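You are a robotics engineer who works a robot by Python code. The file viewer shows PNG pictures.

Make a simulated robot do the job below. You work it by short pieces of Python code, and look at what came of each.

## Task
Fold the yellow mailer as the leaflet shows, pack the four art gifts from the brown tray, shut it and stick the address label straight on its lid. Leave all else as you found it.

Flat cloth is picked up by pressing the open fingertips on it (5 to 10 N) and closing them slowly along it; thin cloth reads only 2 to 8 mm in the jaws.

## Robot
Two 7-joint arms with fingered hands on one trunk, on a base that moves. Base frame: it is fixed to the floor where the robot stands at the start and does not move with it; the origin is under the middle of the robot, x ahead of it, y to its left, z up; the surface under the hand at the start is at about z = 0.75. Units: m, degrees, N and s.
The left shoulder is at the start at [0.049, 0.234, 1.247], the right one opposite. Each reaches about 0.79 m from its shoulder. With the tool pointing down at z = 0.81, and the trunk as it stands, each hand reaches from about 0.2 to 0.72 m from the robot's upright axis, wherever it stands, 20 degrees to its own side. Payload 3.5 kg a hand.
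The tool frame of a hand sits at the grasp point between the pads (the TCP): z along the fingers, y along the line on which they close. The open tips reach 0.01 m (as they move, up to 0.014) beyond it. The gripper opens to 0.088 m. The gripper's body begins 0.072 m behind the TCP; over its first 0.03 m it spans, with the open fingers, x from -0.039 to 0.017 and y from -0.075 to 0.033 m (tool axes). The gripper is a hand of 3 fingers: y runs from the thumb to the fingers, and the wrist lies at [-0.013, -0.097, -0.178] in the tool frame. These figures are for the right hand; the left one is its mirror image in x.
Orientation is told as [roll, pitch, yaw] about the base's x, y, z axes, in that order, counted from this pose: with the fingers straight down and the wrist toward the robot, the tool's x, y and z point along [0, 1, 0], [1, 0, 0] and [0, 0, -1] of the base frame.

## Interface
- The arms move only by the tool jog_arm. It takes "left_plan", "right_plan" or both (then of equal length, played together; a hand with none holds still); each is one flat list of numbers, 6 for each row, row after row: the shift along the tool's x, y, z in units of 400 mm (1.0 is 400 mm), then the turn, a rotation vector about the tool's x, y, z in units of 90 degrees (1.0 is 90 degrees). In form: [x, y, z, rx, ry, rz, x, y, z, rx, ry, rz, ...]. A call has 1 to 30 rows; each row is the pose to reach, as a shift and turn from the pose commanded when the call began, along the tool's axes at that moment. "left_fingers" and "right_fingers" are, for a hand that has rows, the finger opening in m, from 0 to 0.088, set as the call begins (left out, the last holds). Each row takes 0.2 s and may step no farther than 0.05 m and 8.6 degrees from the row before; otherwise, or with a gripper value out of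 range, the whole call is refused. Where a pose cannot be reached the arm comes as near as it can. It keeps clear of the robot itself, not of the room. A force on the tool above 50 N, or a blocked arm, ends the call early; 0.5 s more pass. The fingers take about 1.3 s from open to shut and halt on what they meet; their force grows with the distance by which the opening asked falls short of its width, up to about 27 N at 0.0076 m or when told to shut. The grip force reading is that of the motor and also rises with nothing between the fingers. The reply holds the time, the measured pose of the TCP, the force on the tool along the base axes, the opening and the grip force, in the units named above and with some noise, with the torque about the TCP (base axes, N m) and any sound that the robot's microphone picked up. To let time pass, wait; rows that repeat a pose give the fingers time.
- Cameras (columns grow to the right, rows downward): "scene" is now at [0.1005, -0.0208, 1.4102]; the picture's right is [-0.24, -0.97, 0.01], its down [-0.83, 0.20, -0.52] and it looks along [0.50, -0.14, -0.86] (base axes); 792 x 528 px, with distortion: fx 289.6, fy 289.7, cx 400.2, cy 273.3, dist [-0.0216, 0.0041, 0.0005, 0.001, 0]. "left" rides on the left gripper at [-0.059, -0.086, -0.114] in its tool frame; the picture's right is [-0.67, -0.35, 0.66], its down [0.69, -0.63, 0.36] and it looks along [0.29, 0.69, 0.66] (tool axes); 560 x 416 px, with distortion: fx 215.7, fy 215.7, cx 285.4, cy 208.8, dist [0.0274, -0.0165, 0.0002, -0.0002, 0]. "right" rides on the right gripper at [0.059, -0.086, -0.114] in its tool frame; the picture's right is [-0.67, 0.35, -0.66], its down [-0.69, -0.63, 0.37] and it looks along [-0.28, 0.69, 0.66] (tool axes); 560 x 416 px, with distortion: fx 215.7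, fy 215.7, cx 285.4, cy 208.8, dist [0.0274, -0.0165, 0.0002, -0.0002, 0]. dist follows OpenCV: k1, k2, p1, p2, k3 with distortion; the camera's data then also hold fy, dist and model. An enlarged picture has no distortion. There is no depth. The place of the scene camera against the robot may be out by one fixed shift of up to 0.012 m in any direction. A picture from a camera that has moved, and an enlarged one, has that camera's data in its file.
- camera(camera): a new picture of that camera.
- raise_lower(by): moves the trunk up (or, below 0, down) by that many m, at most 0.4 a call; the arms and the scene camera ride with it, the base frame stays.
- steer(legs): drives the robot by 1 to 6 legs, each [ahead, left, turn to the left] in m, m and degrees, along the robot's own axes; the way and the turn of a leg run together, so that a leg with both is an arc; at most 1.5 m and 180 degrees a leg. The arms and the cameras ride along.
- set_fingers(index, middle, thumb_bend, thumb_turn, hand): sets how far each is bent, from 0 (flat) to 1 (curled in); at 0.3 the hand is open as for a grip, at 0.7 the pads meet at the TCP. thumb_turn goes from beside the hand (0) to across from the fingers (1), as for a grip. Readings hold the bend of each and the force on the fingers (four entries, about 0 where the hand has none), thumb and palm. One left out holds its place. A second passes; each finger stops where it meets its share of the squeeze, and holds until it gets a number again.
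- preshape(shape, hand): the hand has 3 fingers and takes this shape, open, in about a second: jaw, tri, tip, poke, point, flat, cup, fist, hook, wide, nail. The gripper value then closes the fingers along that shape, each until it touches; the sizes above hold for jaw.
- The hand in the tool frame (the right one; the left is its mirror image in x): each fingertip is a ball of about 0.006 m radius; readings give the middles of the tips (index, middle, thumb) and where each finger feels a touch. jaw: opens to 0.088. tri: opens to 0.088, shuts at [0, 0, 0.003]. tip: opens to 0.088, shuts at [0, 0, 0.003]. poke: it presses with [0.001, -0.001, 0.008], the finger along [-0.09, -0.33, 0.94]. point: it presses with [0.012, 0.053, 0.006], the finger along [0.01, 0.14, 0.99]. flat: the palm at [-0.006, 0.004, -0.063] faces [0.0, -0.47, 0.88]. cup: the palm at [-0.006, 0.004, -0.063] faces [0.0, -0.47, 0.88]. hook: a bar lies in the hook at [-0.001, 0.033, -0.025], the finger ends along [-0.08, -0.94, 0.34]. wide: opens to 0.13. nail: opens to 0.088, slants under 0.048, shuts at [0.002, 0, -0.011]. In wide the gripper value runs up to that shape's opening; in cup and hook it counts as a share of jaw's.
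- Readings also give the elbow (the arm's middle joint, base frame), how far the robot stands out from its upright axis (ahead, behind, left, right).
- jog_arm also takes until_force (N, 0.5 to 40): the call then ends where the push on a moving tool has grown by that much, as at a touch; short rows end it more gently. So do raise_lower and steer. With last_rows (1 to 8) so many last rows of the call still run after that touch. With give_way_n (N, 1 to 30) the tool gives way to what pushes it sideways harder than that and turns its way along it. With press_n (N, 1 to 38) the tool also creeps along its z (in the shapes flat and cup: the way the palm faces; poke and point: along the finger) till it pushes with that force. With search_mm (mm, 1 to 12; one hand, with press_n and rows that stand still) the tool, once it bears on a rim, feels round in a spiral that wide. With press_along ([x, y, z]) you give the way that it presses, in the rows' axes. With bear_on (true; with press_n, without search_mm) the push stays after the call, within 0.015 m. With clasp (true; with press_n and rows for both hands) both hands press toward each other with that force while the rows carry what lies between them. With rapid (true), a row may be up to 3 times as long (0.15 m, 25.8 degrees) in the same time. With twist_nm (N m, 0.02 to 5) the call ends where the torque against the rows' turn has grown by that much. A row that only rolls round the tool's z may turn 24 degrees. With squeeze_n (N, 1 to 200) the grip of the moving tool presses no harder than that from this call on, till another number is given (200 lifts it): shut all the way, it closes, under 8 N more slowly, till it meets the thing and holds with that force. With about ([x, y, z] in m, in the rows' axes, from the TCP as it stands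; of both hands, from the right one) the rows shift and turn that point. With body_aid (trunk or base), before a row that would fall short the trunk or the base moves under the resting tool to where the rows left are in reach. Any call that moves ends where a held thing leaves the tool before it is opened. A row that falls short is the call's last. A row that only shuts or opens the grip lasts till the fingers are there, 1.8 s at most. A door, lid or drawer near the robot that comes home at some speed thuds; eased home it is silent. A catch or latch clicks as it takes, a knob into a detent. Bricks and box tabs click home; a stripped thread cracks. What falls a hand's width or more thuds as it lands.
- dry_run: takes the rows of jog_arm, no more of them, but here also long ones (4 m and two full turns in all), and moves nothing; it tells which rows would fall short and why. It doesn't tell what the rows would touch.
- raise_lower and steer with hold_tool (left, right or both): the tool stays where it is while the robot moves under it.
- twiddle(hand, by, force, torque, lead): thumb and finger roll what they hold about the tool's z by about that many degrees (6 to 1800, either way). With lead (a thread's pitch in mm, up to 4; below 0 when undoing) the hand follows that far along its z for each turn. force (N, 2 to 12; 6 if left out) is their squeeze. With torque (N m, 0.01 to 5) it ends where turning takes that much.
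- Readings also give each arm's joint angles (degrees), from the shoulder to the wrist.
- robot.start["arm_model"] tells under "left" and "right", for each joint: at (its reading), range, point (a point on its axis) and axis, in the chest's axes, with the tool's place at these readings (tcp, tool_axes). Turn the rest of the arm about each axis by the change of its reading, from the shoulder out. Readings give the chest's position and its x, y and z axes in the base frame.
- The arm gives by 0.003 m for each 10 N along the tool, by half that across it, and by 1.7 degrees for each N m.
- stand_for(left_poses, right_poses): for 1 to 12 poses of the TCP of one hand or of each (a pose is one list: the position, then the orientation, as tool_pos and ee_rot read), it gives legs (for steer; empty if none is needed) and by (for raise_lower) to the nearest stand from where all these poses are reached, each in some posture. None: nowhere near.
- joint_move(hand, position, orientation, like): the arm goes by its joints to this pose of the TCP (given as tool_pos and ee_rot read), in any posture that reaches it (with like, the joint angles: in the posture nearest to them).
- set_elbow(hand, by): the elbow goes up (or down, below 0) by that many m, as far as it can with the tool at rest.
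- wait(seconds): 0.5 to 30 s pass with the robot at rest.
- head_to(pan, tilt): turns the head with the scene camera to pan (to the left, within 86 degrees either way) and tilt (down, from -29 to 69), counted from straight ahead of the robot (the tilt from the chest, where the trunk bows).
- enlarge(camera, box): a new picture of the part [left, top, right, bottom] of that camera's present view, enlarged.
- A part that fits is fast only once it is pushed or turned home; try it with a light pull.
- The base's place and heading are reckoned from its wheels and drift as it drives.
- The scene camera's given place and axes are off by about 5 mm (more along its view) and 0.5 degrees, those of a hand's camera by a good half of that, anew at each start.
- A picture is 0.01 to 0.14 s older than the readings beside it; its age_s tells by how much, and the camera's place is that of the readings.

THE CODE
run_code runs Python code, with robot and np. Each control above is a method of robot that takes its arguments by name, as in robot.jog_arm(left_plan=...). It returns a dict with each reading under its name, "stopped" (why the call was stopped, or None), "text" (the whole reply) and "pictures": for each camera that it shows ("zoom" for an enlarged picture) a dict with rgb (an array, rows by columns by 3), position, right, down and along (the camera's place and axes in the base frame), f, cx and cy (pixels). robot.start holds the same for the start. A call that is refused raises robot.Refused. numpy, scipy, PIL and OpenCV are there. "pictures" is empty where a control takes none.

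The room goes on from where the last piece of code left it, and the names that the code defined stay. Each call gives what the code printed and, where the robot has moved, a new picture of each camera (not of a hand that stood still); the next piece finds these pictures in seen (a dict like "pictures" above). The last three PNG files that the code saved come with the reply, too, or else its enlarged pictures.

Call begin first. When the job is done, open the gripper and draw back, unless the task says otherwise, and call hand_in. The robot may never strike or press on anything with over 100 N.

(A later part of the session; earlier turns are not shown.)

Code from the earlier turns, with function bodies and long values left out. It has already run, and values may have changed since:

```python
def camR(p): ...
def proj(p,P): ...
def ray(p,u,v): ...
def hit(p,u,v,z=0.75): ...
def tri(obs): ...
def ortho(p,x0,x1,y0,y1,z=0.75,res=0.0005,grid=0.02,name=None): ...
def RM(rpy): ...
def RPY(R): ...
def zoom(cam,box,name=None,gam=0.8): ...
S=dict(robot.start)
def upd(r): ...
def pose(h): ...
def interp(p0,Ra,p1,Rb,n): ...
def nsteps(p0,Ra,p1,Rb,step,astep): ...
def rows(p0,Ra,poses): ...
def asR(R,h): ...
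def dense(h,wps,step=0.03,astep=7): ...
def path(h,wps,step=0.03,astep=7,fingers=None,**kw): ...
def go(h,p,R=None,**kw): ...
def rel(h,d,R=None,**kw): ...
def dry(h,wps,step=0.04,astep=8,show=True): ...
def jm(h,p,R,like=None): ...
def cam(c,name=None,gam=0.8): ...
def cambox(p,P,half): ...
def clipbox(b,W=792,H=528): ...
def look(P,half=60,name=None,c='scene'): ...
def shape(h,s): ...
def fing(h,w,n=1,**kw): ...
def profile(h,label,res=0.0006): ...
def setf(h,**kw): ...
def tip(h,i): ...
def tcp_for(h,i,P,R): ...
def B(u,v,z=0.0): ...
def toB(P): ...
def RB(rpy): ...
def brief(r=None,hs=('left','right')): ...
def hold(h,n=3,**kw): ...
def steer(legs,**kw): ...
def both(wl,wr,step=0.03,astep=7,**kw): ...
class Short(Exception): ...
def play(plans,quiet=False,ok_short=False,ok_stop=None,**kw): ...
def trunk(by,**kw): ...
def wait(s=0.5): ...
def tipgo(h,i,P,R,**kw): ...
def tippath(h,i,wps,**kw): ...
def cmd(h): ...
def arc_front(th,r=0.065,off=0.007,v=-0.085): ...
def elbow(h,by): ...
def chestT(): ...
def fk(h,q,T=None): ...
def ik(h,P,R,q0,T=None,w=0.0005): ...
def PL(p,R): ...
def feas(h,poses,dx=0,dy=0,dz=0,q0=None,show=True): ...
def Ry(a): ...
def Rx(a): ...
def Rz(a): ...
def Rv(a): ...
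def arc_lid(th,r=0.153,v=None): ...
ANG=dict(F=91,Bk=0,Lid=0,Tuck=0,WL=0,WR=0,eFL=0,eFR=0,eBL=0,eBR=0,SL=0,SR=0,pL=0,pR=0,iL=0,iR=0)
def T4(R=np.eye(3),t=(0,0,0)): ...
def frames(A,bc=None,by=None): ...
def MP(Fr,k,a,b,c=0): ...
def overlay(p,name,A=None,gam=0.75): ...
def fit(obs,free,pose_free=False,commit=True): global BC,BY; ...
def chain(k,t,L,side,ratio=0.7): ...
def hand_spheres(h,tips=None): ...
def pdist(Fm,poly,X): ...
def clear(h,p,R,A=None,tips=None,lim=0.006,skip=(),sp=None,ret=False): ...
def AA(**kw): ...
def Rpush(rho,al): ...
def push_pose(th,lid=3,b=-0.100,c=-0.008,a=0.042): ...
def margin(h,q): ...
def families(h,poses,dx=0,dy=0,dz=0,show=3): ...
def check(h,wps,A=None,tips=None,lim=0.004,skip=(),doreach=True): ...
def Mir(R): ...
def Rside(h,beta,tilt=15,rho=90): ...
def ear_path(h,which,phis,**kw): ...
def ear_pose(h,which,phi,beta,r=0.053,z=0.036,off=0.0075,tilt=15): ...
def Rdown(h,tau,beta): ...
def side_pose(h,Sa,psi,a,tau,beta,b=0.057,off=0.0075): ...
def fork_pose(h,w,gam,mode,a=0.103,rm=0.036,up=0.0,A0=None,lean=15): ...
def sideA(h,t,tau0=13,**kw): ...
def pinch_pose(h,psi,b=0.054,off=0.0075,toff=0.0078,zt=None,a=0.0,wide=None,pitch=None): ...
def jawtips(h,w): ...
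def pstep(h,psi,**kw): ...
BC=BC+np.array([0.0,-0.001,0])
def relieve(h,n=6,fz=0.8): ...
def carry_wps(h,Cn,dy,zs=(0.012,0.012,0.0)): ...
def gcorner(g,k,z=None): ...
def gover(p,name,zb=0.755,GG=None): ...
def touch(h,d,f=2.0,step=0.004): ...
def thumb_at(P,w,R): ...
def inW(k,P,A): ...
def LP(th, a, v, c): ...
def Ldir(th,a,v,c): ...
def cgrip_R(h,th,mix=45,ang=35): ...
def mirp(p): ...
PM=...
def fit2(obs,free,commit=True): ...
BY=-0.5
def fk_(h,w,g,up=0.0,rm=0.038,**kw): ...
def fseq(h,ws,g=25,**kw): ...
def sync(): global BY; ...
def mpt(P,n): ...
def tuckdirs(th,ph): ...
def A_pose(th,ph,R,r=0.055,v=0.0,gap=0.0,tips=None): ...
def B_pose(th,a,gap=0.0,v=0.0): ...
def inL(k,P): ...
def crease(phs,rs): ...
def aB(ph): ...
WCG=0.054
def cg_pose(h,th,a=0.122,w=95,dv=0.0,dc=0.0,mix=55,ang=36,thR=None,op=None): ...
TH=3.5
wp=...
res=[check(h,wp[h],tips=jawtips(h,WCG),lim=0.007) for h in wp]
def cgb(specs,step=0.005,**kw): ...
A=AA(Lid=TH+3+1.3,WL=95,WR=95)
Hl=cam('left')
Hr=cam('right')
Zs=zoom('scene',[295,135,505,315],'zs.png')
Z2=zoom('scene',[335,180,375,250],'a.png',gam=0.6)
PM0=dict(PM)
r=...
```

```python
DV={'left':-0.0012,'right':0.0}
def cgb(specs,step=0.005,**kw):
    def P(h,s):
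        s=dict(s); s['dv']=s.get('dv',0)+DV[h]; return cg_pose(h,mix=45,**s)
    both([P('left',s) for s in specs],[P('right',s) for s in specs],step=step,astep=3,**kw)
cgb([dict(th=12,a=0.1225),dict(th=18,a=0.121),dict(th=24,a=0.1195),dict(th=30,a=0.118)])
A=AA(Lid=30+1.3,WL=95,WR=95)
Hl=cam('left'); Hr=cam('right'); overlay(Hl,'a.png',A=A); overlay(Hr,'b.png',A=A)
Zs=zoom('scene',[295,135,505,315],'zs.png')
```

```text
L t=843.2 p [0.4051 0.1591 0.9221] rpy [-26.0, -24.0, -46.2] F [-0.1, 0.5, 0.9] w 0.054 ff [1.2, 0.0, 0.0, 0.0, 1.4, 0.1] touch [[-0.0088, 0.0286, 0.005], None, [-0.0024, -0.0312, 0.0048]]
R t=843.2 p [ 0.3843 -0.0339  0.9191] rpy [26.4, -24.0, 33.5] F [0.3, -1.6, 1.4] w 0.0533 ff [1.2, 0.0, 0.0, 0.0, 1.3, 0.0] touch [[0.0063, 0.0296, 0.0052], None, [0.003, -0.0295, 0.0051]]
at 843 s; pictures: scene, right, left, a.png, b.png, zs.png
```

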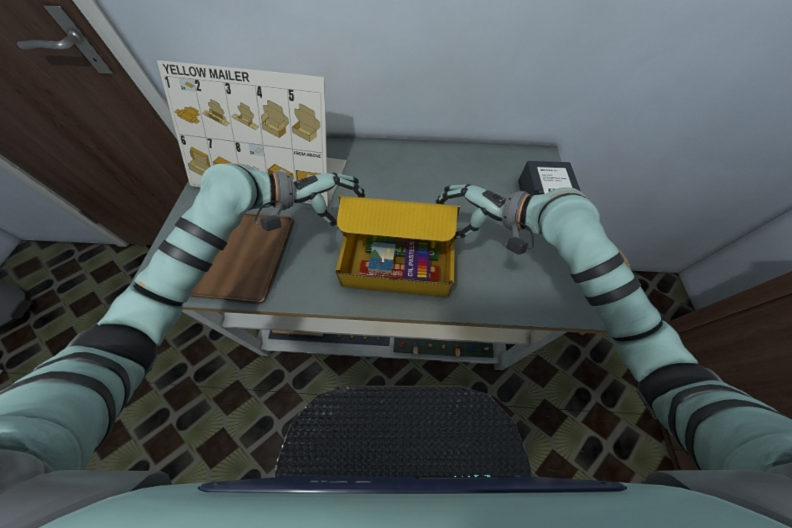

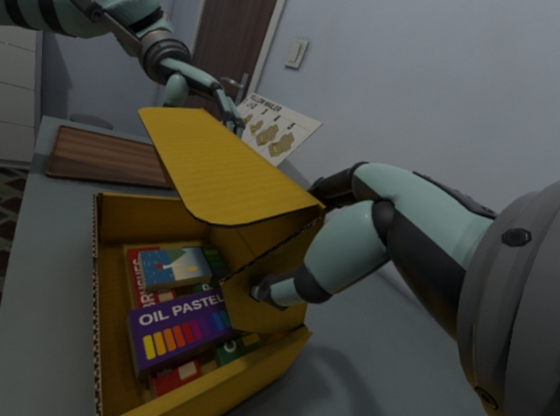

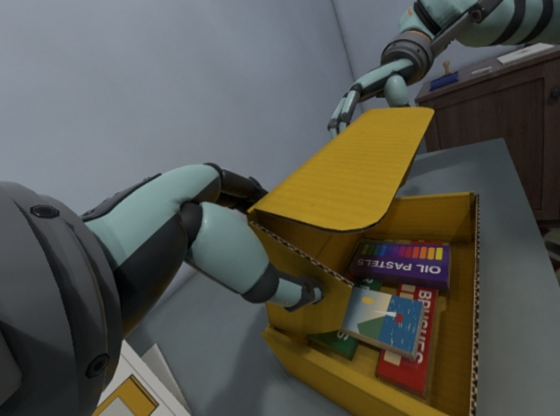

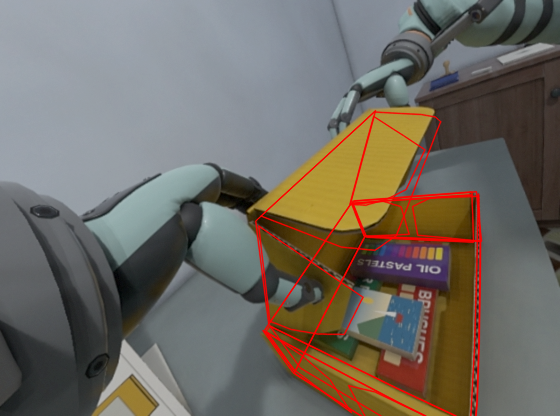

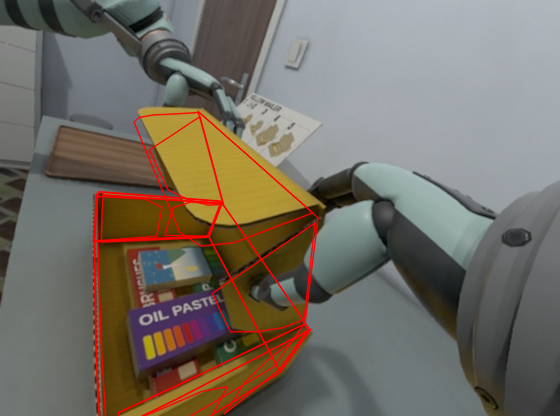

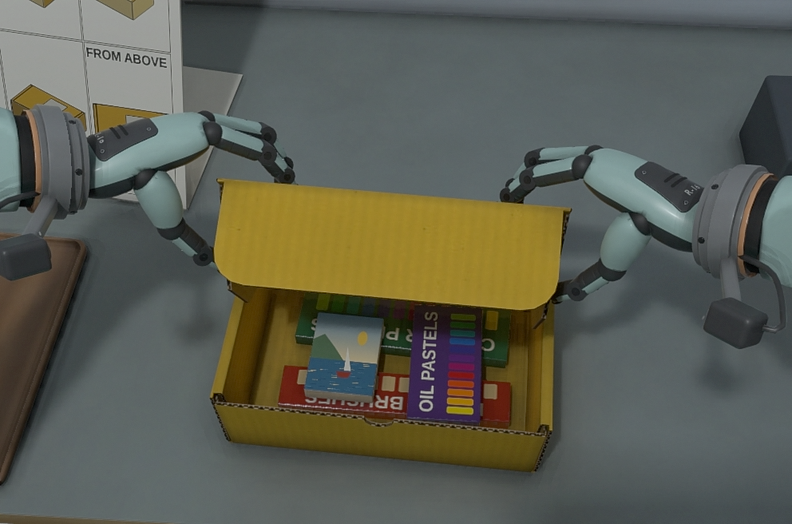

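```python
cgb([dict(th=36,a=0.117),dict(th=42,a=0.1165)],until_force=4)
print(S['stopped'],S.get('heard'))
if not S['stopped']:
    cgb([dict(th=47,a=0.1165),dict(th=52,a=0.1165)],until_force=4)
    print(S['stopped'],S.get('heard'))
Hl=cam('left','a.png',gam=0.6); Hr=cam('right','b.png',gam=0.6)
Zs=zoom('scene',[295,135,505,315],'zs.png')
```

```text
L t=844.9 p [0.3922 0.162  0.9019] rpy [-17.1, -32.9, -50.4] F [0.8, 0.0, 2.0] w 0.0484 ff [1.7, 0.0, 0.0, 0.0, 1.1, 0.0] touch [[-0.0067, 0.0263, 0.0044], None, [-0.0021, -0.029, 0.005]]
R t=844.9 p [ 0.3684 -0.0279  0.9041] rpy [16.9, -32.8, 37.8] F [0.4, -1.0, 0.2] w 0.0485 ff [0.9, 0.0, 0.1, 0.1, 1.2, 0.0] touch [[0.0065, 0.0271, 0.0046], None, [0.001, -0.0287, 0.0051]]
None click, click
L t=846.7 p [0.3749 0.1634 0.8858] rpy [-8.1, -39.6, -55.9] F [0.8, 2.2, 0.8] w 0.05 ff [1.5, 0.0, 0.1, 0.1, 1.1, 0.0] touch [[-0.0067, 0.0274, 0.0055], None, [-0.0022, -0.0308, 0.005]]
R t=846.7 p [ 0.357  -0.0314  0.8853] rpy [7.9, -39.4, 43.6] F [0.0, -0.5, 0.3] w 0.0494 ff [0.4, 0.0, 0.0, 0.0, 0.8, 0.0] touch [[0.0062, 0.0273, 0.0044], None, [0.0033, -0.0287, 0.004]]
None click, click
at 847 s; pictures: scene, right, left, a.png, b.png, zs.png
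```

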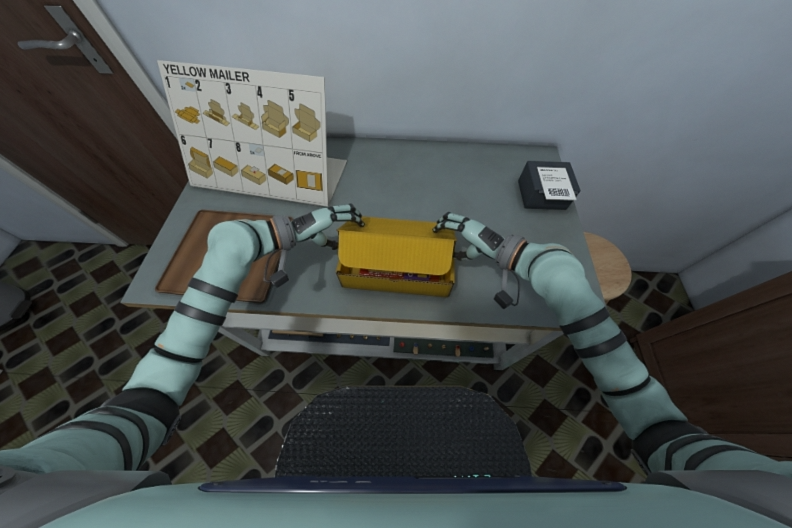

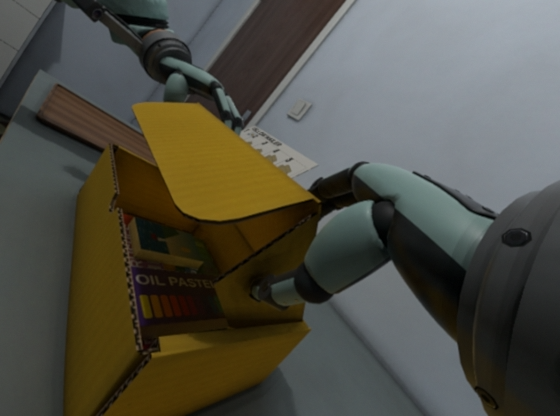

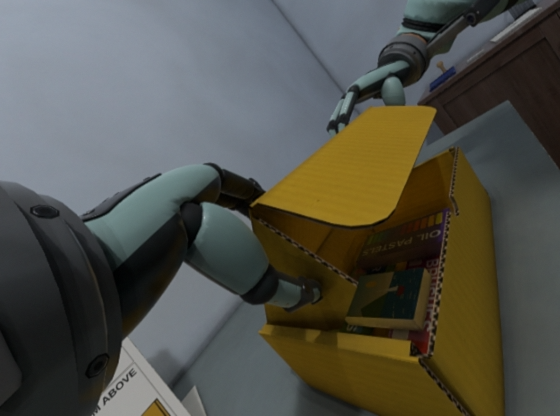

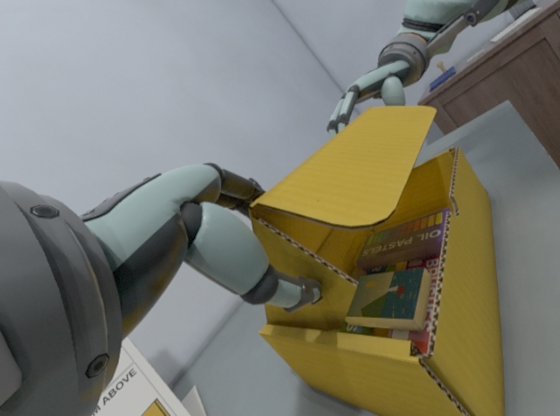

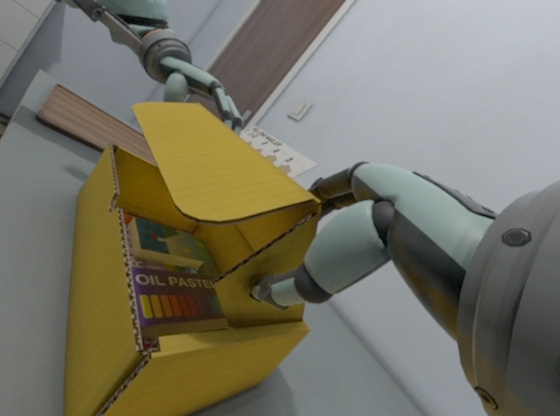

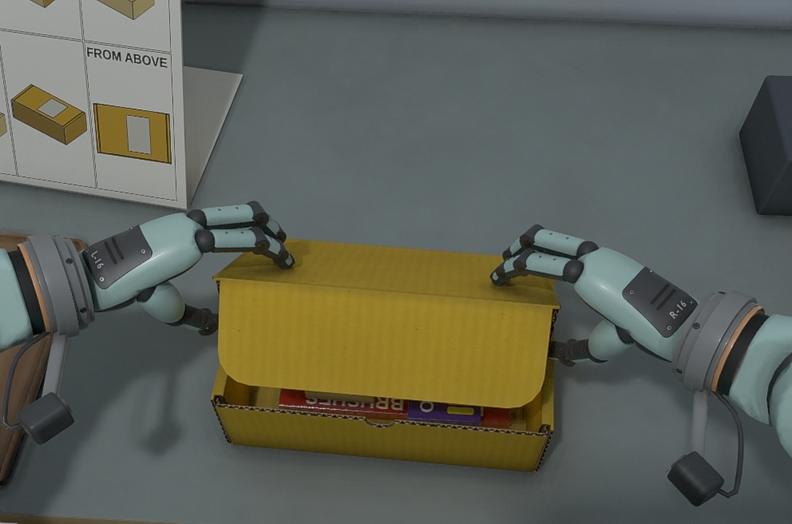

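```python
print('heard in last reply:', 'heard' in S['text'])
S.pop('heard',None)
cgb([dict(th=56,a=0.1165),dict(th=60,a=0.1165)],until_force=4)
print(S['stopped'],S.pop('heard',None))
cgb([dict(th=60,a=0.1165,dv=0.012)])
Hl=cam('left','a.png',gam=0.6); Hr=cam('right','b.png',gam=0.6)
Zs=zoom('scene',[315,190,485,315],'zs.png')
```

```text
heard in last reply: False
L t=848.0 p [0.3734 0.1636 0.8702] rpy [0.6, -44.6, -61.9] F [0.3, 1.0, 0.5] w 0.0501 ff [0.7, 0.0, 0.0, 0.1, 1.2, 0.0] touch [[-0.007, 0.0264, 0.0051], None, [-0.0031, -0.0308, 0.0046]]
R t=848.0 p [ 0.3496 -0.0296  0.872 ] rpy [-0.5, -44.6, 49.3] F [-0.7, -1.9, 1.7] w 0.0494 ff [1.2, 0.0, 0.1, 0.1, 1.1, 0.0] touch [[0.0076, 0.0276, 0.0045], None, [0.0013, -0.0287, 0.005]]
None None
L t=849.1 p [0.3721 0.1746 0.8706] rpy [0.4, -44.5, -61.8] F [-0.2, -0.1, -0.2] w 0.0523 ff [0.0, 0.0, 0.1, 0.0, 0.1, 0.0] touch None
R t=849.1 p [ 0.3486 -0.0387  0.8698] rpy [-0.3, -44.7, 49.2] F [0.2, -0.1, 1.4] w 0.0513 ff [0.8, 0.0, 0.0, 0.0, 0.0, 0.1] touch [[0.0073, 0.0306, 0.0054], None, None]
at 849 s; pictures: scene, right, left, a.png, b.png, zs.png
```

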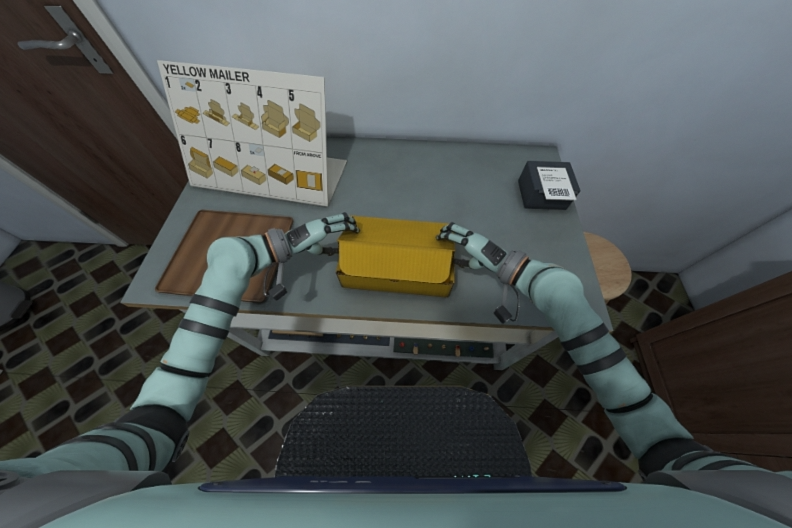

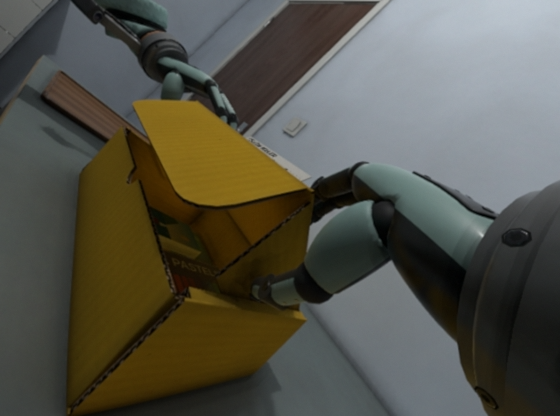

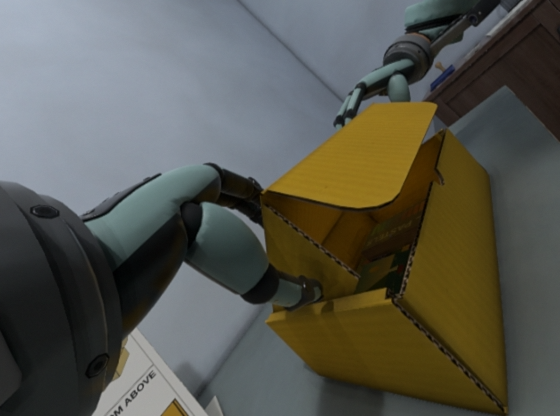

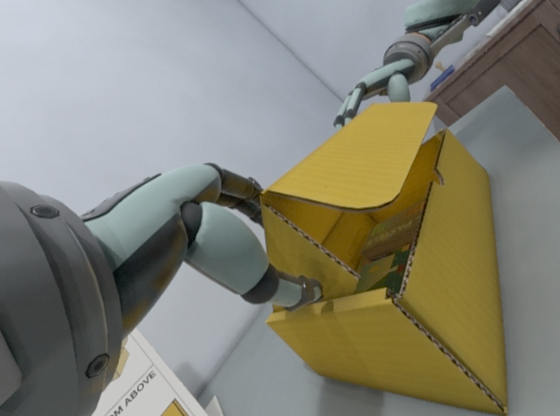

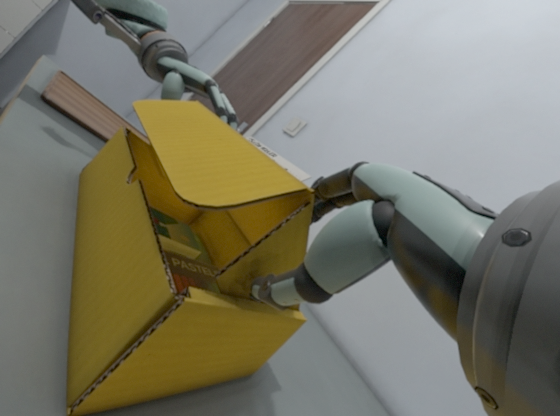

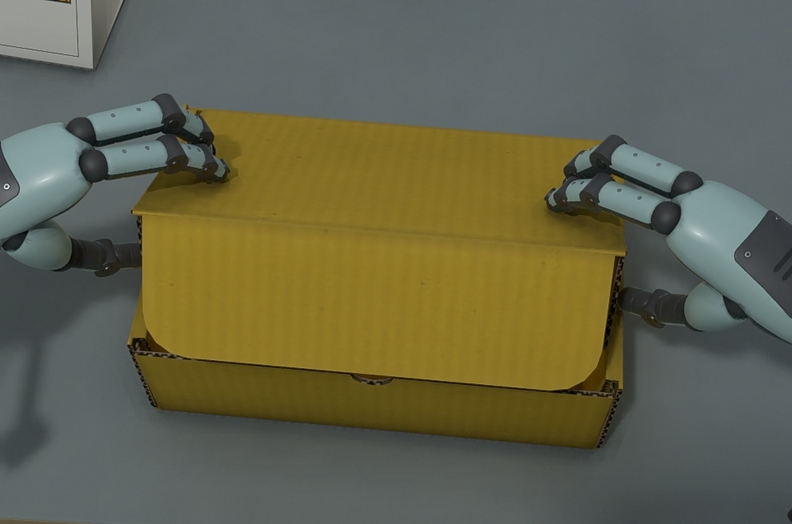

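```python
cgb([dict(th=57,a=0.1165,dv=0.02)])
cgb([dict(th=54,a=0.1165,dv=0.02)])
cgb([dict(th=51,a=0.1165,dv=0.02)])
Hl=cam('left','a.png',gam=0.6); Hr=cam('right','b.png',gam=0.6)
Zs=zoom('scene',[315,190,485,315],'zs.png')
```

```text
L t=850.2 p [0.3749 0.1832 0.878 ] rpy [-2.8, -42.8, -59.6] F [0.3, 0.4, 1.7] w 0.0523 ff [0.1, 0.1, 0.1, 0.0, 0.0, 0.0] touch None
R t=850.2 p [ 0.3503 -0.0495  0.8765] rpy [2.7, -42.6, 47.1] F [-0.3, 0.1, 1.9] w 0.0538 ff [0.8, 0.0, 0.0, 0.0, 0.0, 0.0] touch [[0.008, 0.0284, 0.0064], None, None]
L t=851.1 p [0.3778 0.1831 0.8818] rpy [-6.0, -40.6, -57.0] F [-0.1, 0.5, 0.4] w 0.0523 ff [0.1, 0.1, 0.0, 0.0, 0.1, 0.0] touch None
R t=851.1 p [ 0.3518 -0.0501  0.8815] rpy [6.1, -40.8, 44.3] F [0.7, 0.0, 0.0] w 0.051 ff [0.5, 0.0, 0.0, 0.1, 0.0, 0.1] touch [[0.0068, 0.0268, 0.0046], None, None]
L t=852.1 p [0.3826 0.1809 0.8871] rpy [-9.1, -39.0, -55.6] F [0.0, -0.7, 0.9] w 0.0523 ff [0.0, 0.0, 0.0, 0.0, 0.0, 0.1] touch None
R t=852.1 p [ 0.3568 -0.0506  0.8878] rpy [9.1, -39.0, 42.9] F [0.5, -0.9, -0.8] w 0.0517 ff [0.3, 0.0, 0.0, 0.1, 0.0, 0.0] touch None
at 852 s; pictures: scene, right, left, a.png, b.png, zs.png
```

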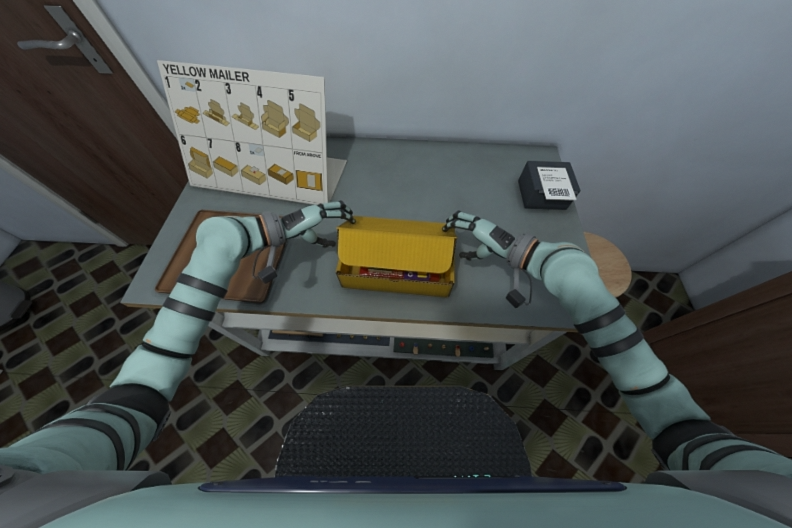

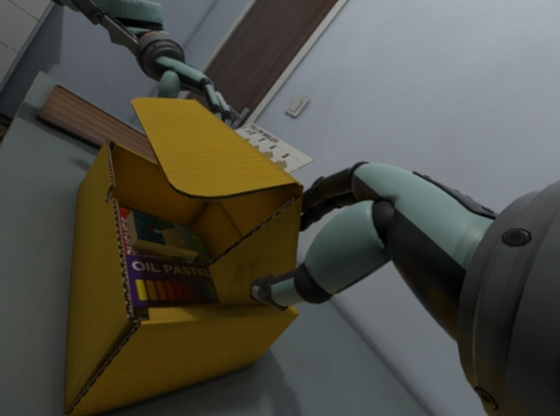

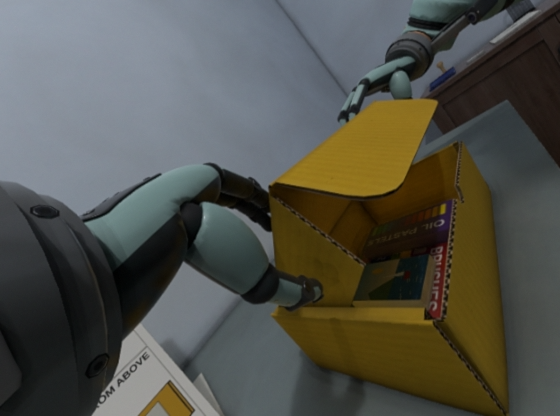

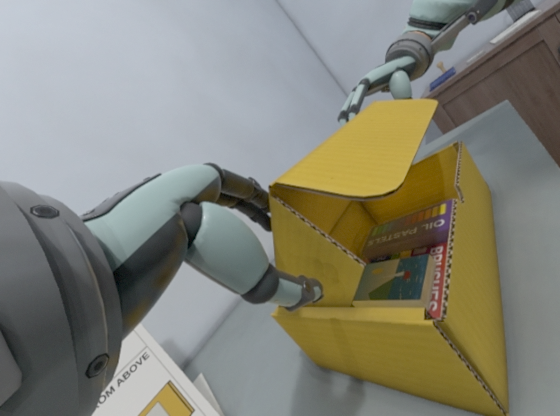

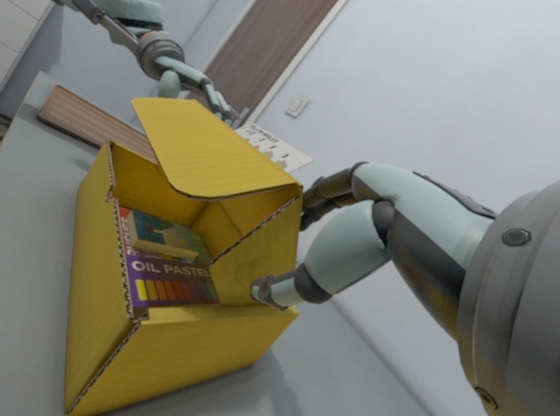

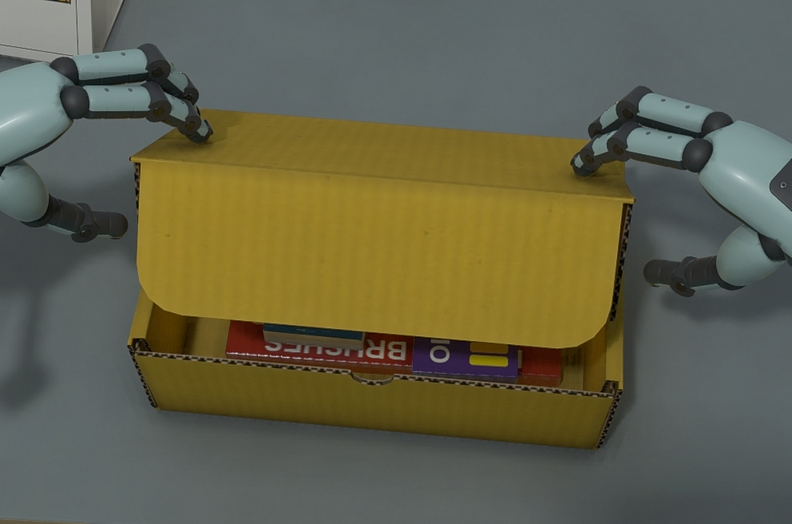

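```python
for h in ('left','right'):
    p,R=cg_pose(h,72,mix=45,a=0.1165,dv=0.022,thR=55)
    print(clear(h,p,R,A=AA(Lid=73,WL=88,WR=88),tips=jawtips(h,WCG),lim=0.005),[inW('Lid',p+R@np.array(t),AA(Lid=73)).round(3).tolist() for t in jawtips(h,WCG)])
cgb([dict(th=58,a=0.1165,dv=0.022,thR=53),dict(th=65,a=0.114,dv=0.022,thR=55),dict(th=72,a=0.112,dv=0.022,thR=55)],until_force=5)
print(S['stopped'],S.pop('heard',None))
Hl=cam('left','a.png',gam=0.6)
for th in (66,60,54):
    cgb([dict(th=th,a=0.114,dv=0.022,thR=55)])
Hr=cam('right','b.png',gam=0.6)
```

```text
{'Lid:indextip': -1, 'Lid:middletip': 2} [[0.104, 0.096, -0.006], [0.093, 0.104, -0.009], [0.116, 0.138, 0.043]]
{'Lid:indextip': -1, 'Lid:middletip': 2} [[0.104, -0.096, -0.006], [0.093, -0.104, -0.009], [0.116, -0.138, 0.043]]
L t=854.8 p [0.3789 0.1873 0.8433] rpy [-5.2, -41.4, -57.7] F [-0.1, 1.1, 0.9] w 0.0527 ff [0.8, 0.1, 0.1, 0.1, 0.0, 0.0] touch [[-0.0056, 0.0293, 0.0058], None, None]
R t=854.8 p [ 0.3498 -0.0513  0.8446] rpy [5.2, -41.4, 45.6] F [0.0, 0.5, 1.4] w 0.053 ff [1.9, 0.0, 0.0, 0.0, 0.0, 0.1] touch [[0.0067, 0.0292, 0.0059], None, None]
None None
L t=855.8 p [0.3751 0.1836 0.8563] rpy [-4.6, -41.6, -58.2] F [-0.6, -0.4, 0.9] w 0.0536 ff [0.1, 0.0, 0.0, 0.0, 0.1, 0.0] touch None
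R t=855.8 p [ 0.3516 -0.0521  0.8552] rpy [4.7, -41.4, 45.2] F [1.1, -0.4, 0.4] w 0.0515 ff [0.4, 0.0, 0.0, 0.0, 0.1, 0.1] touch [[0.0057, 0.0291, 0.0061], None, None]
L t=856.7 p [0.3774 0.1846 0.8679] rpy [-5.3, -41.4, -57.6] F [0.7, 0.0, -0.1] w 0.0539 ff [0.0, 0.0, 0.0, 0.0, 0.0, 0.0] touch None
R t=856.7 p [ 0.3511 -0.0504  0.8674] rpy [4.8, -41.4, 45.6] F [1.0, -0.1, 0.5] w 0.0527 ff [0.2, 0.0, 0.1, 0.1, 0.0, 0.0] touch None
L t=857.8 p [0.3791 0.1838 0.8811] rpy [-4.8, -41.5, -58.5] F [0.7, 0.0, 0.3] w 0.0539 ff [0.1, 0.0, 0.0, 0.0, 0.0, 0.0] touch None
R t=857.8 p [ 0.3544 -0.0521  0.8805] rpy [5.3, -41.8, 45.2] F [0.0, -1.0, -0.2] w 0.0526 ff [0.0, 0.0, 0.0, 0.1, 0.0, 0.0] touch None
at 858 s; pictures: scene, right, left, a.png, b.png
```

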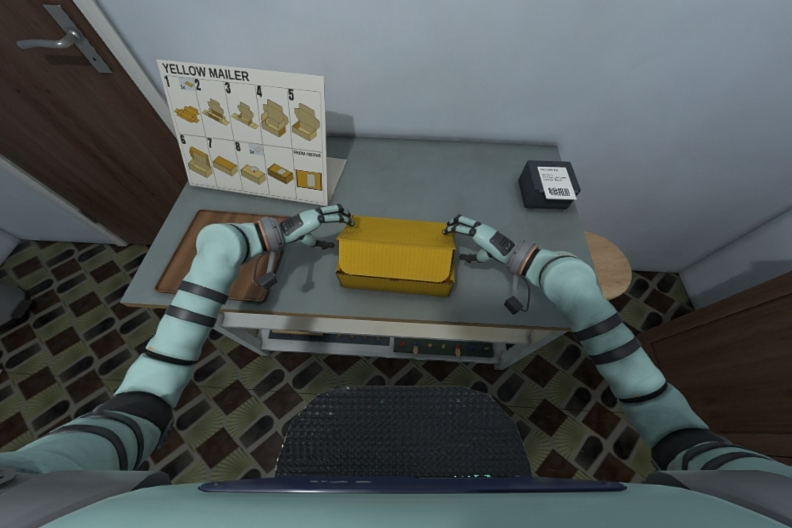

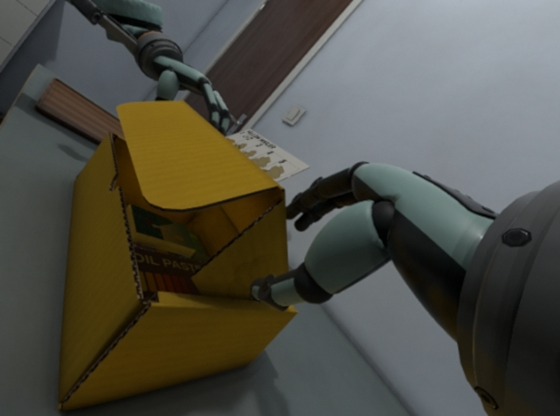

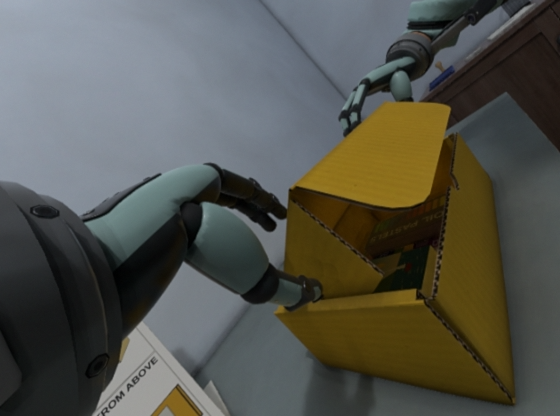

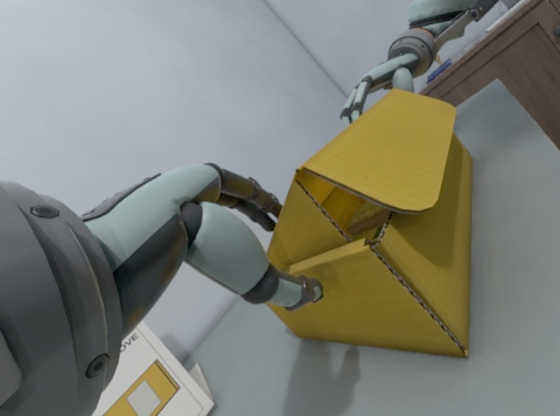

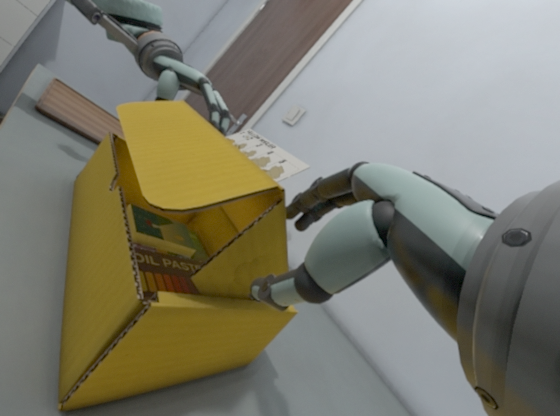

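```python
Zl=zoom('left',[260,80,540,416],'zl.png',gam=0.6)
Zr=zoom('right',[40,80,320,416],'zr.png',gam=0.6)
Zs=zoom('scene',[315,190,485,315],'zs.png',gam=0.7)
```

```text
at 858 s; pictures: zl.png, zr.png, zs.png
```

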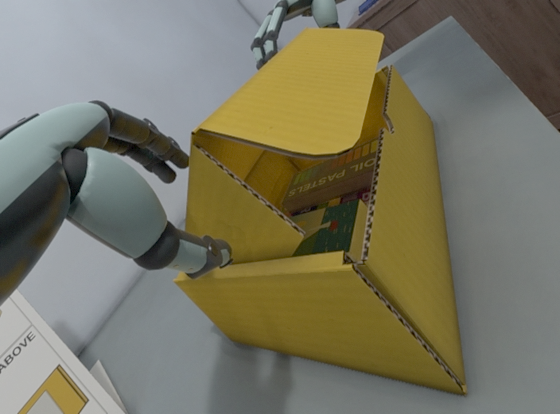

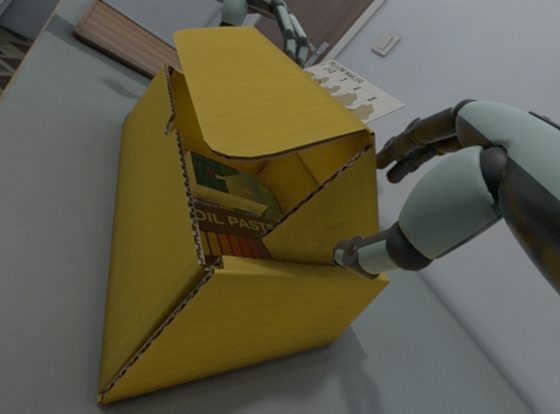

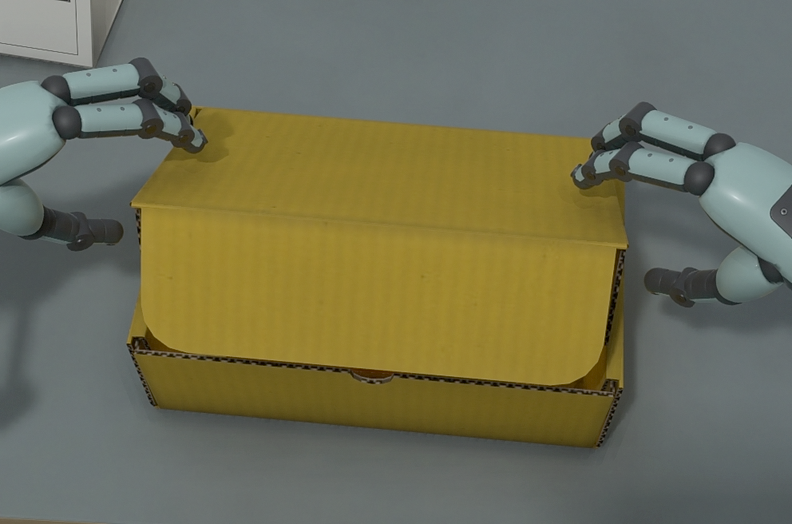

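```python
PM.update(th=59,ph=80,wL=88,wR=88)
ob=[(Zl,dict(ftL=(361,263),ftR=(390,67),fbL=(465,391),fbR=(432,119),btL=(174,280),bbL=(232,340),lidL=(193,131),lidR=(306,28),ttL=(354,147),ttR=(383,35))),
(Zr,dict(ftR=(203,268),ftL=(167,64),fbR=(99,402),fbL=(122,124),btR=(389,281),bbR=(333,342),lidR=(372,132),lidL=(253,27),ttR=(209,146),ttL=(173,35))),
(Zs,dict(ftL=(127,346),ftR=(622,393),fbL=(154,406),fbR=(597,446),lidL=(132,205),lidR=(628,247),hL=(199,108),ttL=(185,352),ttR=(560,384)))]
r=fit2(ob,['x','y','yaw','th','ph','db','df','hu','H','hv','z0'])
for o in ob: fit2([o],['x','y','yaw','th','ph','db','df','H'],commit=False)
sync()
def toP(X): return Rz(-PM['yaw'])@(np.array(X)-np.array([PM['x'],PM['y'],0.75]))
for n in ('ftL','hL','lidL','ttL'): print(n,toP(mpt(PM,n)))
print(BC,BY)
overlay(Zl,'a.png'); overlay(Zr,'b.png')
```

```text
{'x': 0.3899, 'y': 0.0634, 'yaw': -5.7544, 'th': 56.0897, 'ph': 82.3201, 'db': -0.0067, 'df': 0.0034, 'hu': 0.0807, 'H': 0.0768, 'hv': 0.1252, 'z0': 0.0018} rms mm 2.38
{'x': 0.3915, 'y': 0.0634, 'yaw': -5.678, 'th': 55.9364, 'ph': 81.9954, 'db': -0.0055, 'df': 0.0025, 'H': 0.0766} rms mm 1.07
{'x': 0.39, 'y': 0.0643, 'yaw': -6.316, 'th': 56.3923, 'ph': 80.8811, 'db': -0.0049, 'df': 0.0038, 'H': 0.0782} rms mm 0.75
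{'x': 0.3857, 'y': 0.0622, 'yaw': -5.6029, 'th': 56.9989, 'ph': 84.7087, 'db': -0.008, 'df': 0.0051, 'H': 0.0802} rms mm 1.28
ftL [-0.0841  0.1252  0.0768]
hL [0.0741 0.1125 0.0768]
lidL [-0.0538  0.1145  0.1628]
ttL [-0.1003  0.09    0.1104]
[0.3833 0.064  0.75  ] -5.7543794628024685
at 858 s; pictures: a.png, b.png
```

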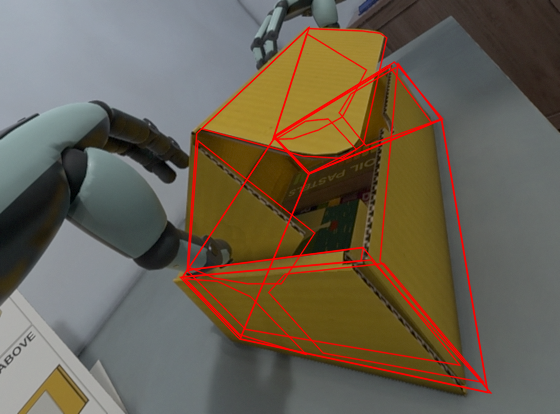

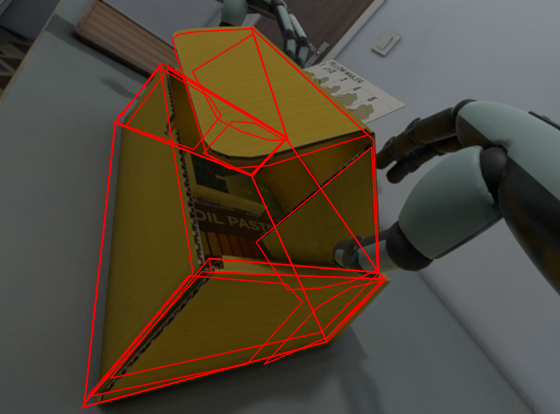

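```python
PM.update(x=0.3905,y=0.0638,yaw=-5.9,db=-0.0017,L=0.158,th=57.1,ph=81.3)
def sync():
    global BY
    BY=float(PM['yaw']); BC[:]=np.array([PM['x'],PM['y'],0.75])+Rz(BY)@np.array([-0.005,0,0])
    ANG.update(Lid=PM['th']-0.3,WL=PM['wL'],WR=PM['wR'],Tuck=PM['ph']+1.5)
sync()
def PB(u,v,z): return np.array([PM['x'],PM['y'],0.75])+Rz(PM['yaw'])@np.array([u,v,z])
def geo(th,ph):
    t=np.radians(th); f=np.radians(th+ph)
    ea=np.array([-np.sin(t),np.cos(t)]); na=np.array([np.cos(t),np.sin(t)])
    er=np.array([-np.sin(f),np.cos(f)]); nr=np.array([np.cos(f),np.sin(f)])
    hg=np.array([PM['hu']+PM['db'],PM['H']]); cr=hg+PM['L']*ea
    return hg,cr,ea,na,er,nr
WF=0.054
def front_pose(th,ph,r=0.044,v=0.0,gt=0.0,gf=0.0,w=None):
    w=w or WF
    hg,cr,ea,na,er,nr=geo(th,ph)
    T=cr+r*er+(0.0075+gt)*nr
    O=cr+(0.0075+gf)*na; ch=w+0.012
    d=O-T; b=d@(-ea); s=-b+np.sqrt(b*b-d@d+ch*ch)
    Fp=O-s*ea
    y2=(Fp-T)/ch; z2=np.array([y2[1],-y2[0]])
    Rr=Rz(PM['yaw'])
    y=Rr@np.array([y2[0],0,y2[1]]); z=Rr@np.array([z2[0],0,z2[1]])
    R=np.array([np.cross(y,z),y,z]).T
    m=(T+Fp)/2
    return PB(m[0],v,m[1])-0.0025*z,R
for th,ph in ((57,81),(58,92),(59,103),(62,104),(66,104),(70,101)):
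    p,R=front_pose(th,ph); hg,cr,ea,na,er,nr=geo(th,ph)
    print(th,ph,toP(p),np.round(RPY(R)),'tip',cr+0.07*er,clear('right',p,R,A=AA(Lid=th-0.3,Tuck=ph+1.5),tips=jawtips('right',WF),lim=0.003))
WB=0.07
RS=Rz(PM['yaw'])@Ry(12)@RM([0,0,-90+3.5])
def stop_pose(gap,z=0.058,v=0.0):
    T=np.array(jawtips('left',WB))@RS.T; eu=PB(1,0,0)-PB(0,0,0)
    print('tips u',T@eu)
    return PB(PM['hu']+0.0005+0.006+gap-min(T@eu),v,z+0.003),RS
p,R=stop_pose(0)
BC+=Rz(BY)@np.array([0.005,0,0]); print(clear('left',p,R,tips=jawtips('left',WB),lim=0.006)); sync()
feas('left',[(p+np.array([0.02,0.1,0.08]),R),(p,R)],q0=np.array([50,35,-20,65,125,-100,-40.]))
feas('right',[front_pose(57,81),front_pose(70,101)],q0=np.array(S['right_joint angles']))
```

```text
57 81 [-0.0574  0.      0.1466] [  0. -16.  -6.] tip [-0.1003  0.1108] {'Lid:indextip': -1, 'Lid:middletip': -1}
58 92 [-0.0532 -0.      0.1396] [ -0. -20.  -6.] tip [-0.09    0.0999] {'Lid:indextip': -1, 'Lid:middletip': -1}
59 103 [-0.0472  0.      0.1328] [ -0. -21.  -6.] tip [-0.078   0.0916] {'Lid:indextip': -1, 'Lid:middletip': -1}
62 104 [-0.0493 -0.      0.1258] [ -0. -24.  -6.] tip [-0.0774  0.083 ] {'Lid:indextip': -1, 'Lid:middletip': -1}
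66 104 [-0.0524 -0.      0.1167] [ -0. -28.  -6.] tip [-0.0775  0.0721] {'Lid:indextip': -1, 'Lid:middletip': -1}
70 101 [-0.0571  0.      0.1082] [ -0. -32.  -6.] tip [-0.0804  0.0617] {'Lid:indextip': -1, 'Lid:middletip': -1}
tips u [-0.0031  0.0106 -0.0029]
{'Bk:index2': 2, 'Bk:index3': 1, 'Bk:indextip': 0, 'Bk:thumb2': 1, 'Bk:thumb3': 1, 'Bk:thumbtip': 0, 'Lid:index2': 2, 'Lid:index3': 2, 'Lid:thumb2': 1, 'Lid:thumb3': 1}
    left [0.5   0.155 0.891] err 0.0109 3.2 [  80.   15.  -48.   11.  131. -100.  -53.] elb [0.25 0.27 1.14] wr [0.53 0.25 1.07]
    left [0.48  0.055 0.811] err 0.0215 6.0 [ 76.   5. -66.  11. 138. -80. -59.] elb [0.23 0.22 1.1 ] wr [0.49 0.16 0.99]
    right [0.333 0.07  0.897] err 0.0000 0.0 [  8. -19. -35. 109. -18. -91.  58.] elb [-0.03 -0.06  0.91] wr [0.19 0.07 1.04]
    right [0.334 0.07  0.858] err 0.0000 0.0 [  7.  -6. -45. 103. -37. -76.  78.] elb [-0.04 -0.13  0.89] wr [0.16 0.08 0.96]
at 858 s; pictures: none, as the robot has not moved
```

```python
p,R=stop_pose(0)
for dx,dz in ((0,-0.06),(0,-0.10),(0.03,-0.05)):
    print(dx,dz)
    feas('left',[(p+np.array([0.03,0.1,0.08]),R),(p+np.array([0.015,0,0.0]),R),(p,R)],q0=np.array([50,35,-20,65,125,-100,-40.]),dx=dx,dz=dz)
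    feas('right',[front_pose(57,81,v=-0.03,gt=0.01,gf=0.01),front_pose(57,81),front_pose(70,101),(PB(-0.09,0,0.075),RB([0,-15,0]))],q0=np.array(S['right_joint angles']),dx=dx,dz=dz)
```

```text
tips u [-0.0031  0.0106 -0.0029]
0 -0.06
    left [0.51  0.155 0.891] err 0.0102 3.0 [  86.   17.  -52.   11.  139. -106.  -47.] elb [0.26 0.27 1.11] wr [0.54 0.25 1.07]
    left [0.495 0.055 0.811] err 0.0189 5.4 [ 82.   6. -68.  11. 144. -86. -53.] elb [0.24 0.22 1.07] wr [0.51 0.15 0.99]
    left [0.48  0.055 0.811] err 0.0119 3.4 [ 82.   6. -70.  11. 146. -88. -52.] elb [0.24 0.22 1.07] wr [0.51 0.15 0.99]
    right [0.32  0.041 0.91 ] err 0.0000 0.0 [  1. -20. -39. 123. -29. -83.  48.] elb [-0.06 -0.06  0.85] wr [0.15 0.05 1.02]
    right [0.333 0.07  0.897] err 0.0000 0.0 [  16.  -20.  -35.  115.  -10. -107.   61.] elb [ 0.01 -0.06  0.86] wr [0.19 0.07 1.04]
    right [0.334 0.07  0.858] err 0.0000 0.0 [ 14.  -4. -48. 112. -25. -91.  77.] elb [-0.   -0.13  0.84] wr [0.16 0.08 0.96]
    right [0.301 0.073 0.825] err 0.0000 0.0 [   8.  -12.  -43.  113.  -13. -100.   70.] elb [-0.03 -0.1   0.84] wr [0.16 0.07 0.97]
0 -0.1
    left [0.51  0.155 0.891] err 0.0082 2.4 [  89.   18.  -52.   11.  142. -111.  -42.] elb [0.26 0.27 1.09] wr [0.55 0.25 1.07]
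    left [0.495 0.055 0.811] err 0.0142 4.1 [ 86.   7. -67.  11. 146. -91. -49.] elb [0.25 0.22 1.05] wr [0.52 0.15 0.99]
    left [0.48  0.055 0.811] err 0.0071 2.1 [ 86.   7. -69.  11. 148. -93. -48.] elb [0.25 0.22 1.04] wr [0.52 0.15 0.99]
    right [0.32  0.041 0.91 ] err 0.0000 0.0 [  9. -20. -40. 126. -23. -96.  51.] elb [-0.03 -0.06  0.82] wr [0.15 0.05 1.02]
    right [0.333 0.07  0.897] err 0.0000 0.0 [  24.  -20.  -34.  117.   -2. -120.   66.] elb [ 0.04 -0.05  0.83] wr [0.19 0.07 1.04]
    right [0.334 0.07  0.858] err 0.0000 0.0 [  21.   -3.  -49.  116.  -16. -104.   80.] elb [ 0.03 -0.14  0.81] wr [0.16 0.08 0.96]
    right [0.301 0.073 0.825] err 0.0000 0.0 [  14.  -12.  -43.  117.   -5. -113.   74.] elb [-0.   -0.1   0.81] wr [0.16 0.07 0.97]
0.03 -0.05
    left [0.51  0.155 0.891] err 0.0000 0.0 [  76.   19.  -30.   29.  121. -113.  -34.] elb [0.28 0.3  1.08] wr [0.56 0.25 1.06]
    left [0.495 0.055 0.811] err 0.0063 1.8 [ 80.   5. -53.  11. 130. -90. -51.] elb [0.27 0.22 1.07] wr [0.54 0.15 0.99]
    left [0.48  0.055 0.811] err 0.0000 0.0 [ 77.   7. -54.  18. 130. -91. -47.] elb [0.27 0.24 1.06] wr [0.53 0.15 0.98]
    right [0.32  0.041 0.91 ] err 0.0000 0.0 [ -8. -20. -45. 126. -35. -79.  47.] elb [-0.07 -0.06  0.87] wr [0.15 0.05 1.02]
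    right [0.333 0.07  0.897] err 0.0000 0.0 [   9.  -20.  -40.  118.  -14. -106.   61.] elb [ 0.   -0.06  0.87] wr [0.19 0.07 1.04]
    right [0.334 0.07  0.858] err 0.0000 0.0 [  8.  -4. -51. 114. -30. -90.  78.] elb [-0.   -0.14  0.84] wr [0.16 0.08 0.96]
    right [0.301 0.073 0.825] err 0.0000 0.0 [  2. -11. -47. 115. -18. -98.  70.] elb [-0.03 -0.1   0.85] wr [0.16 0.07 0.97]
at 858 s; pictures: none, as the robot has not moved
```

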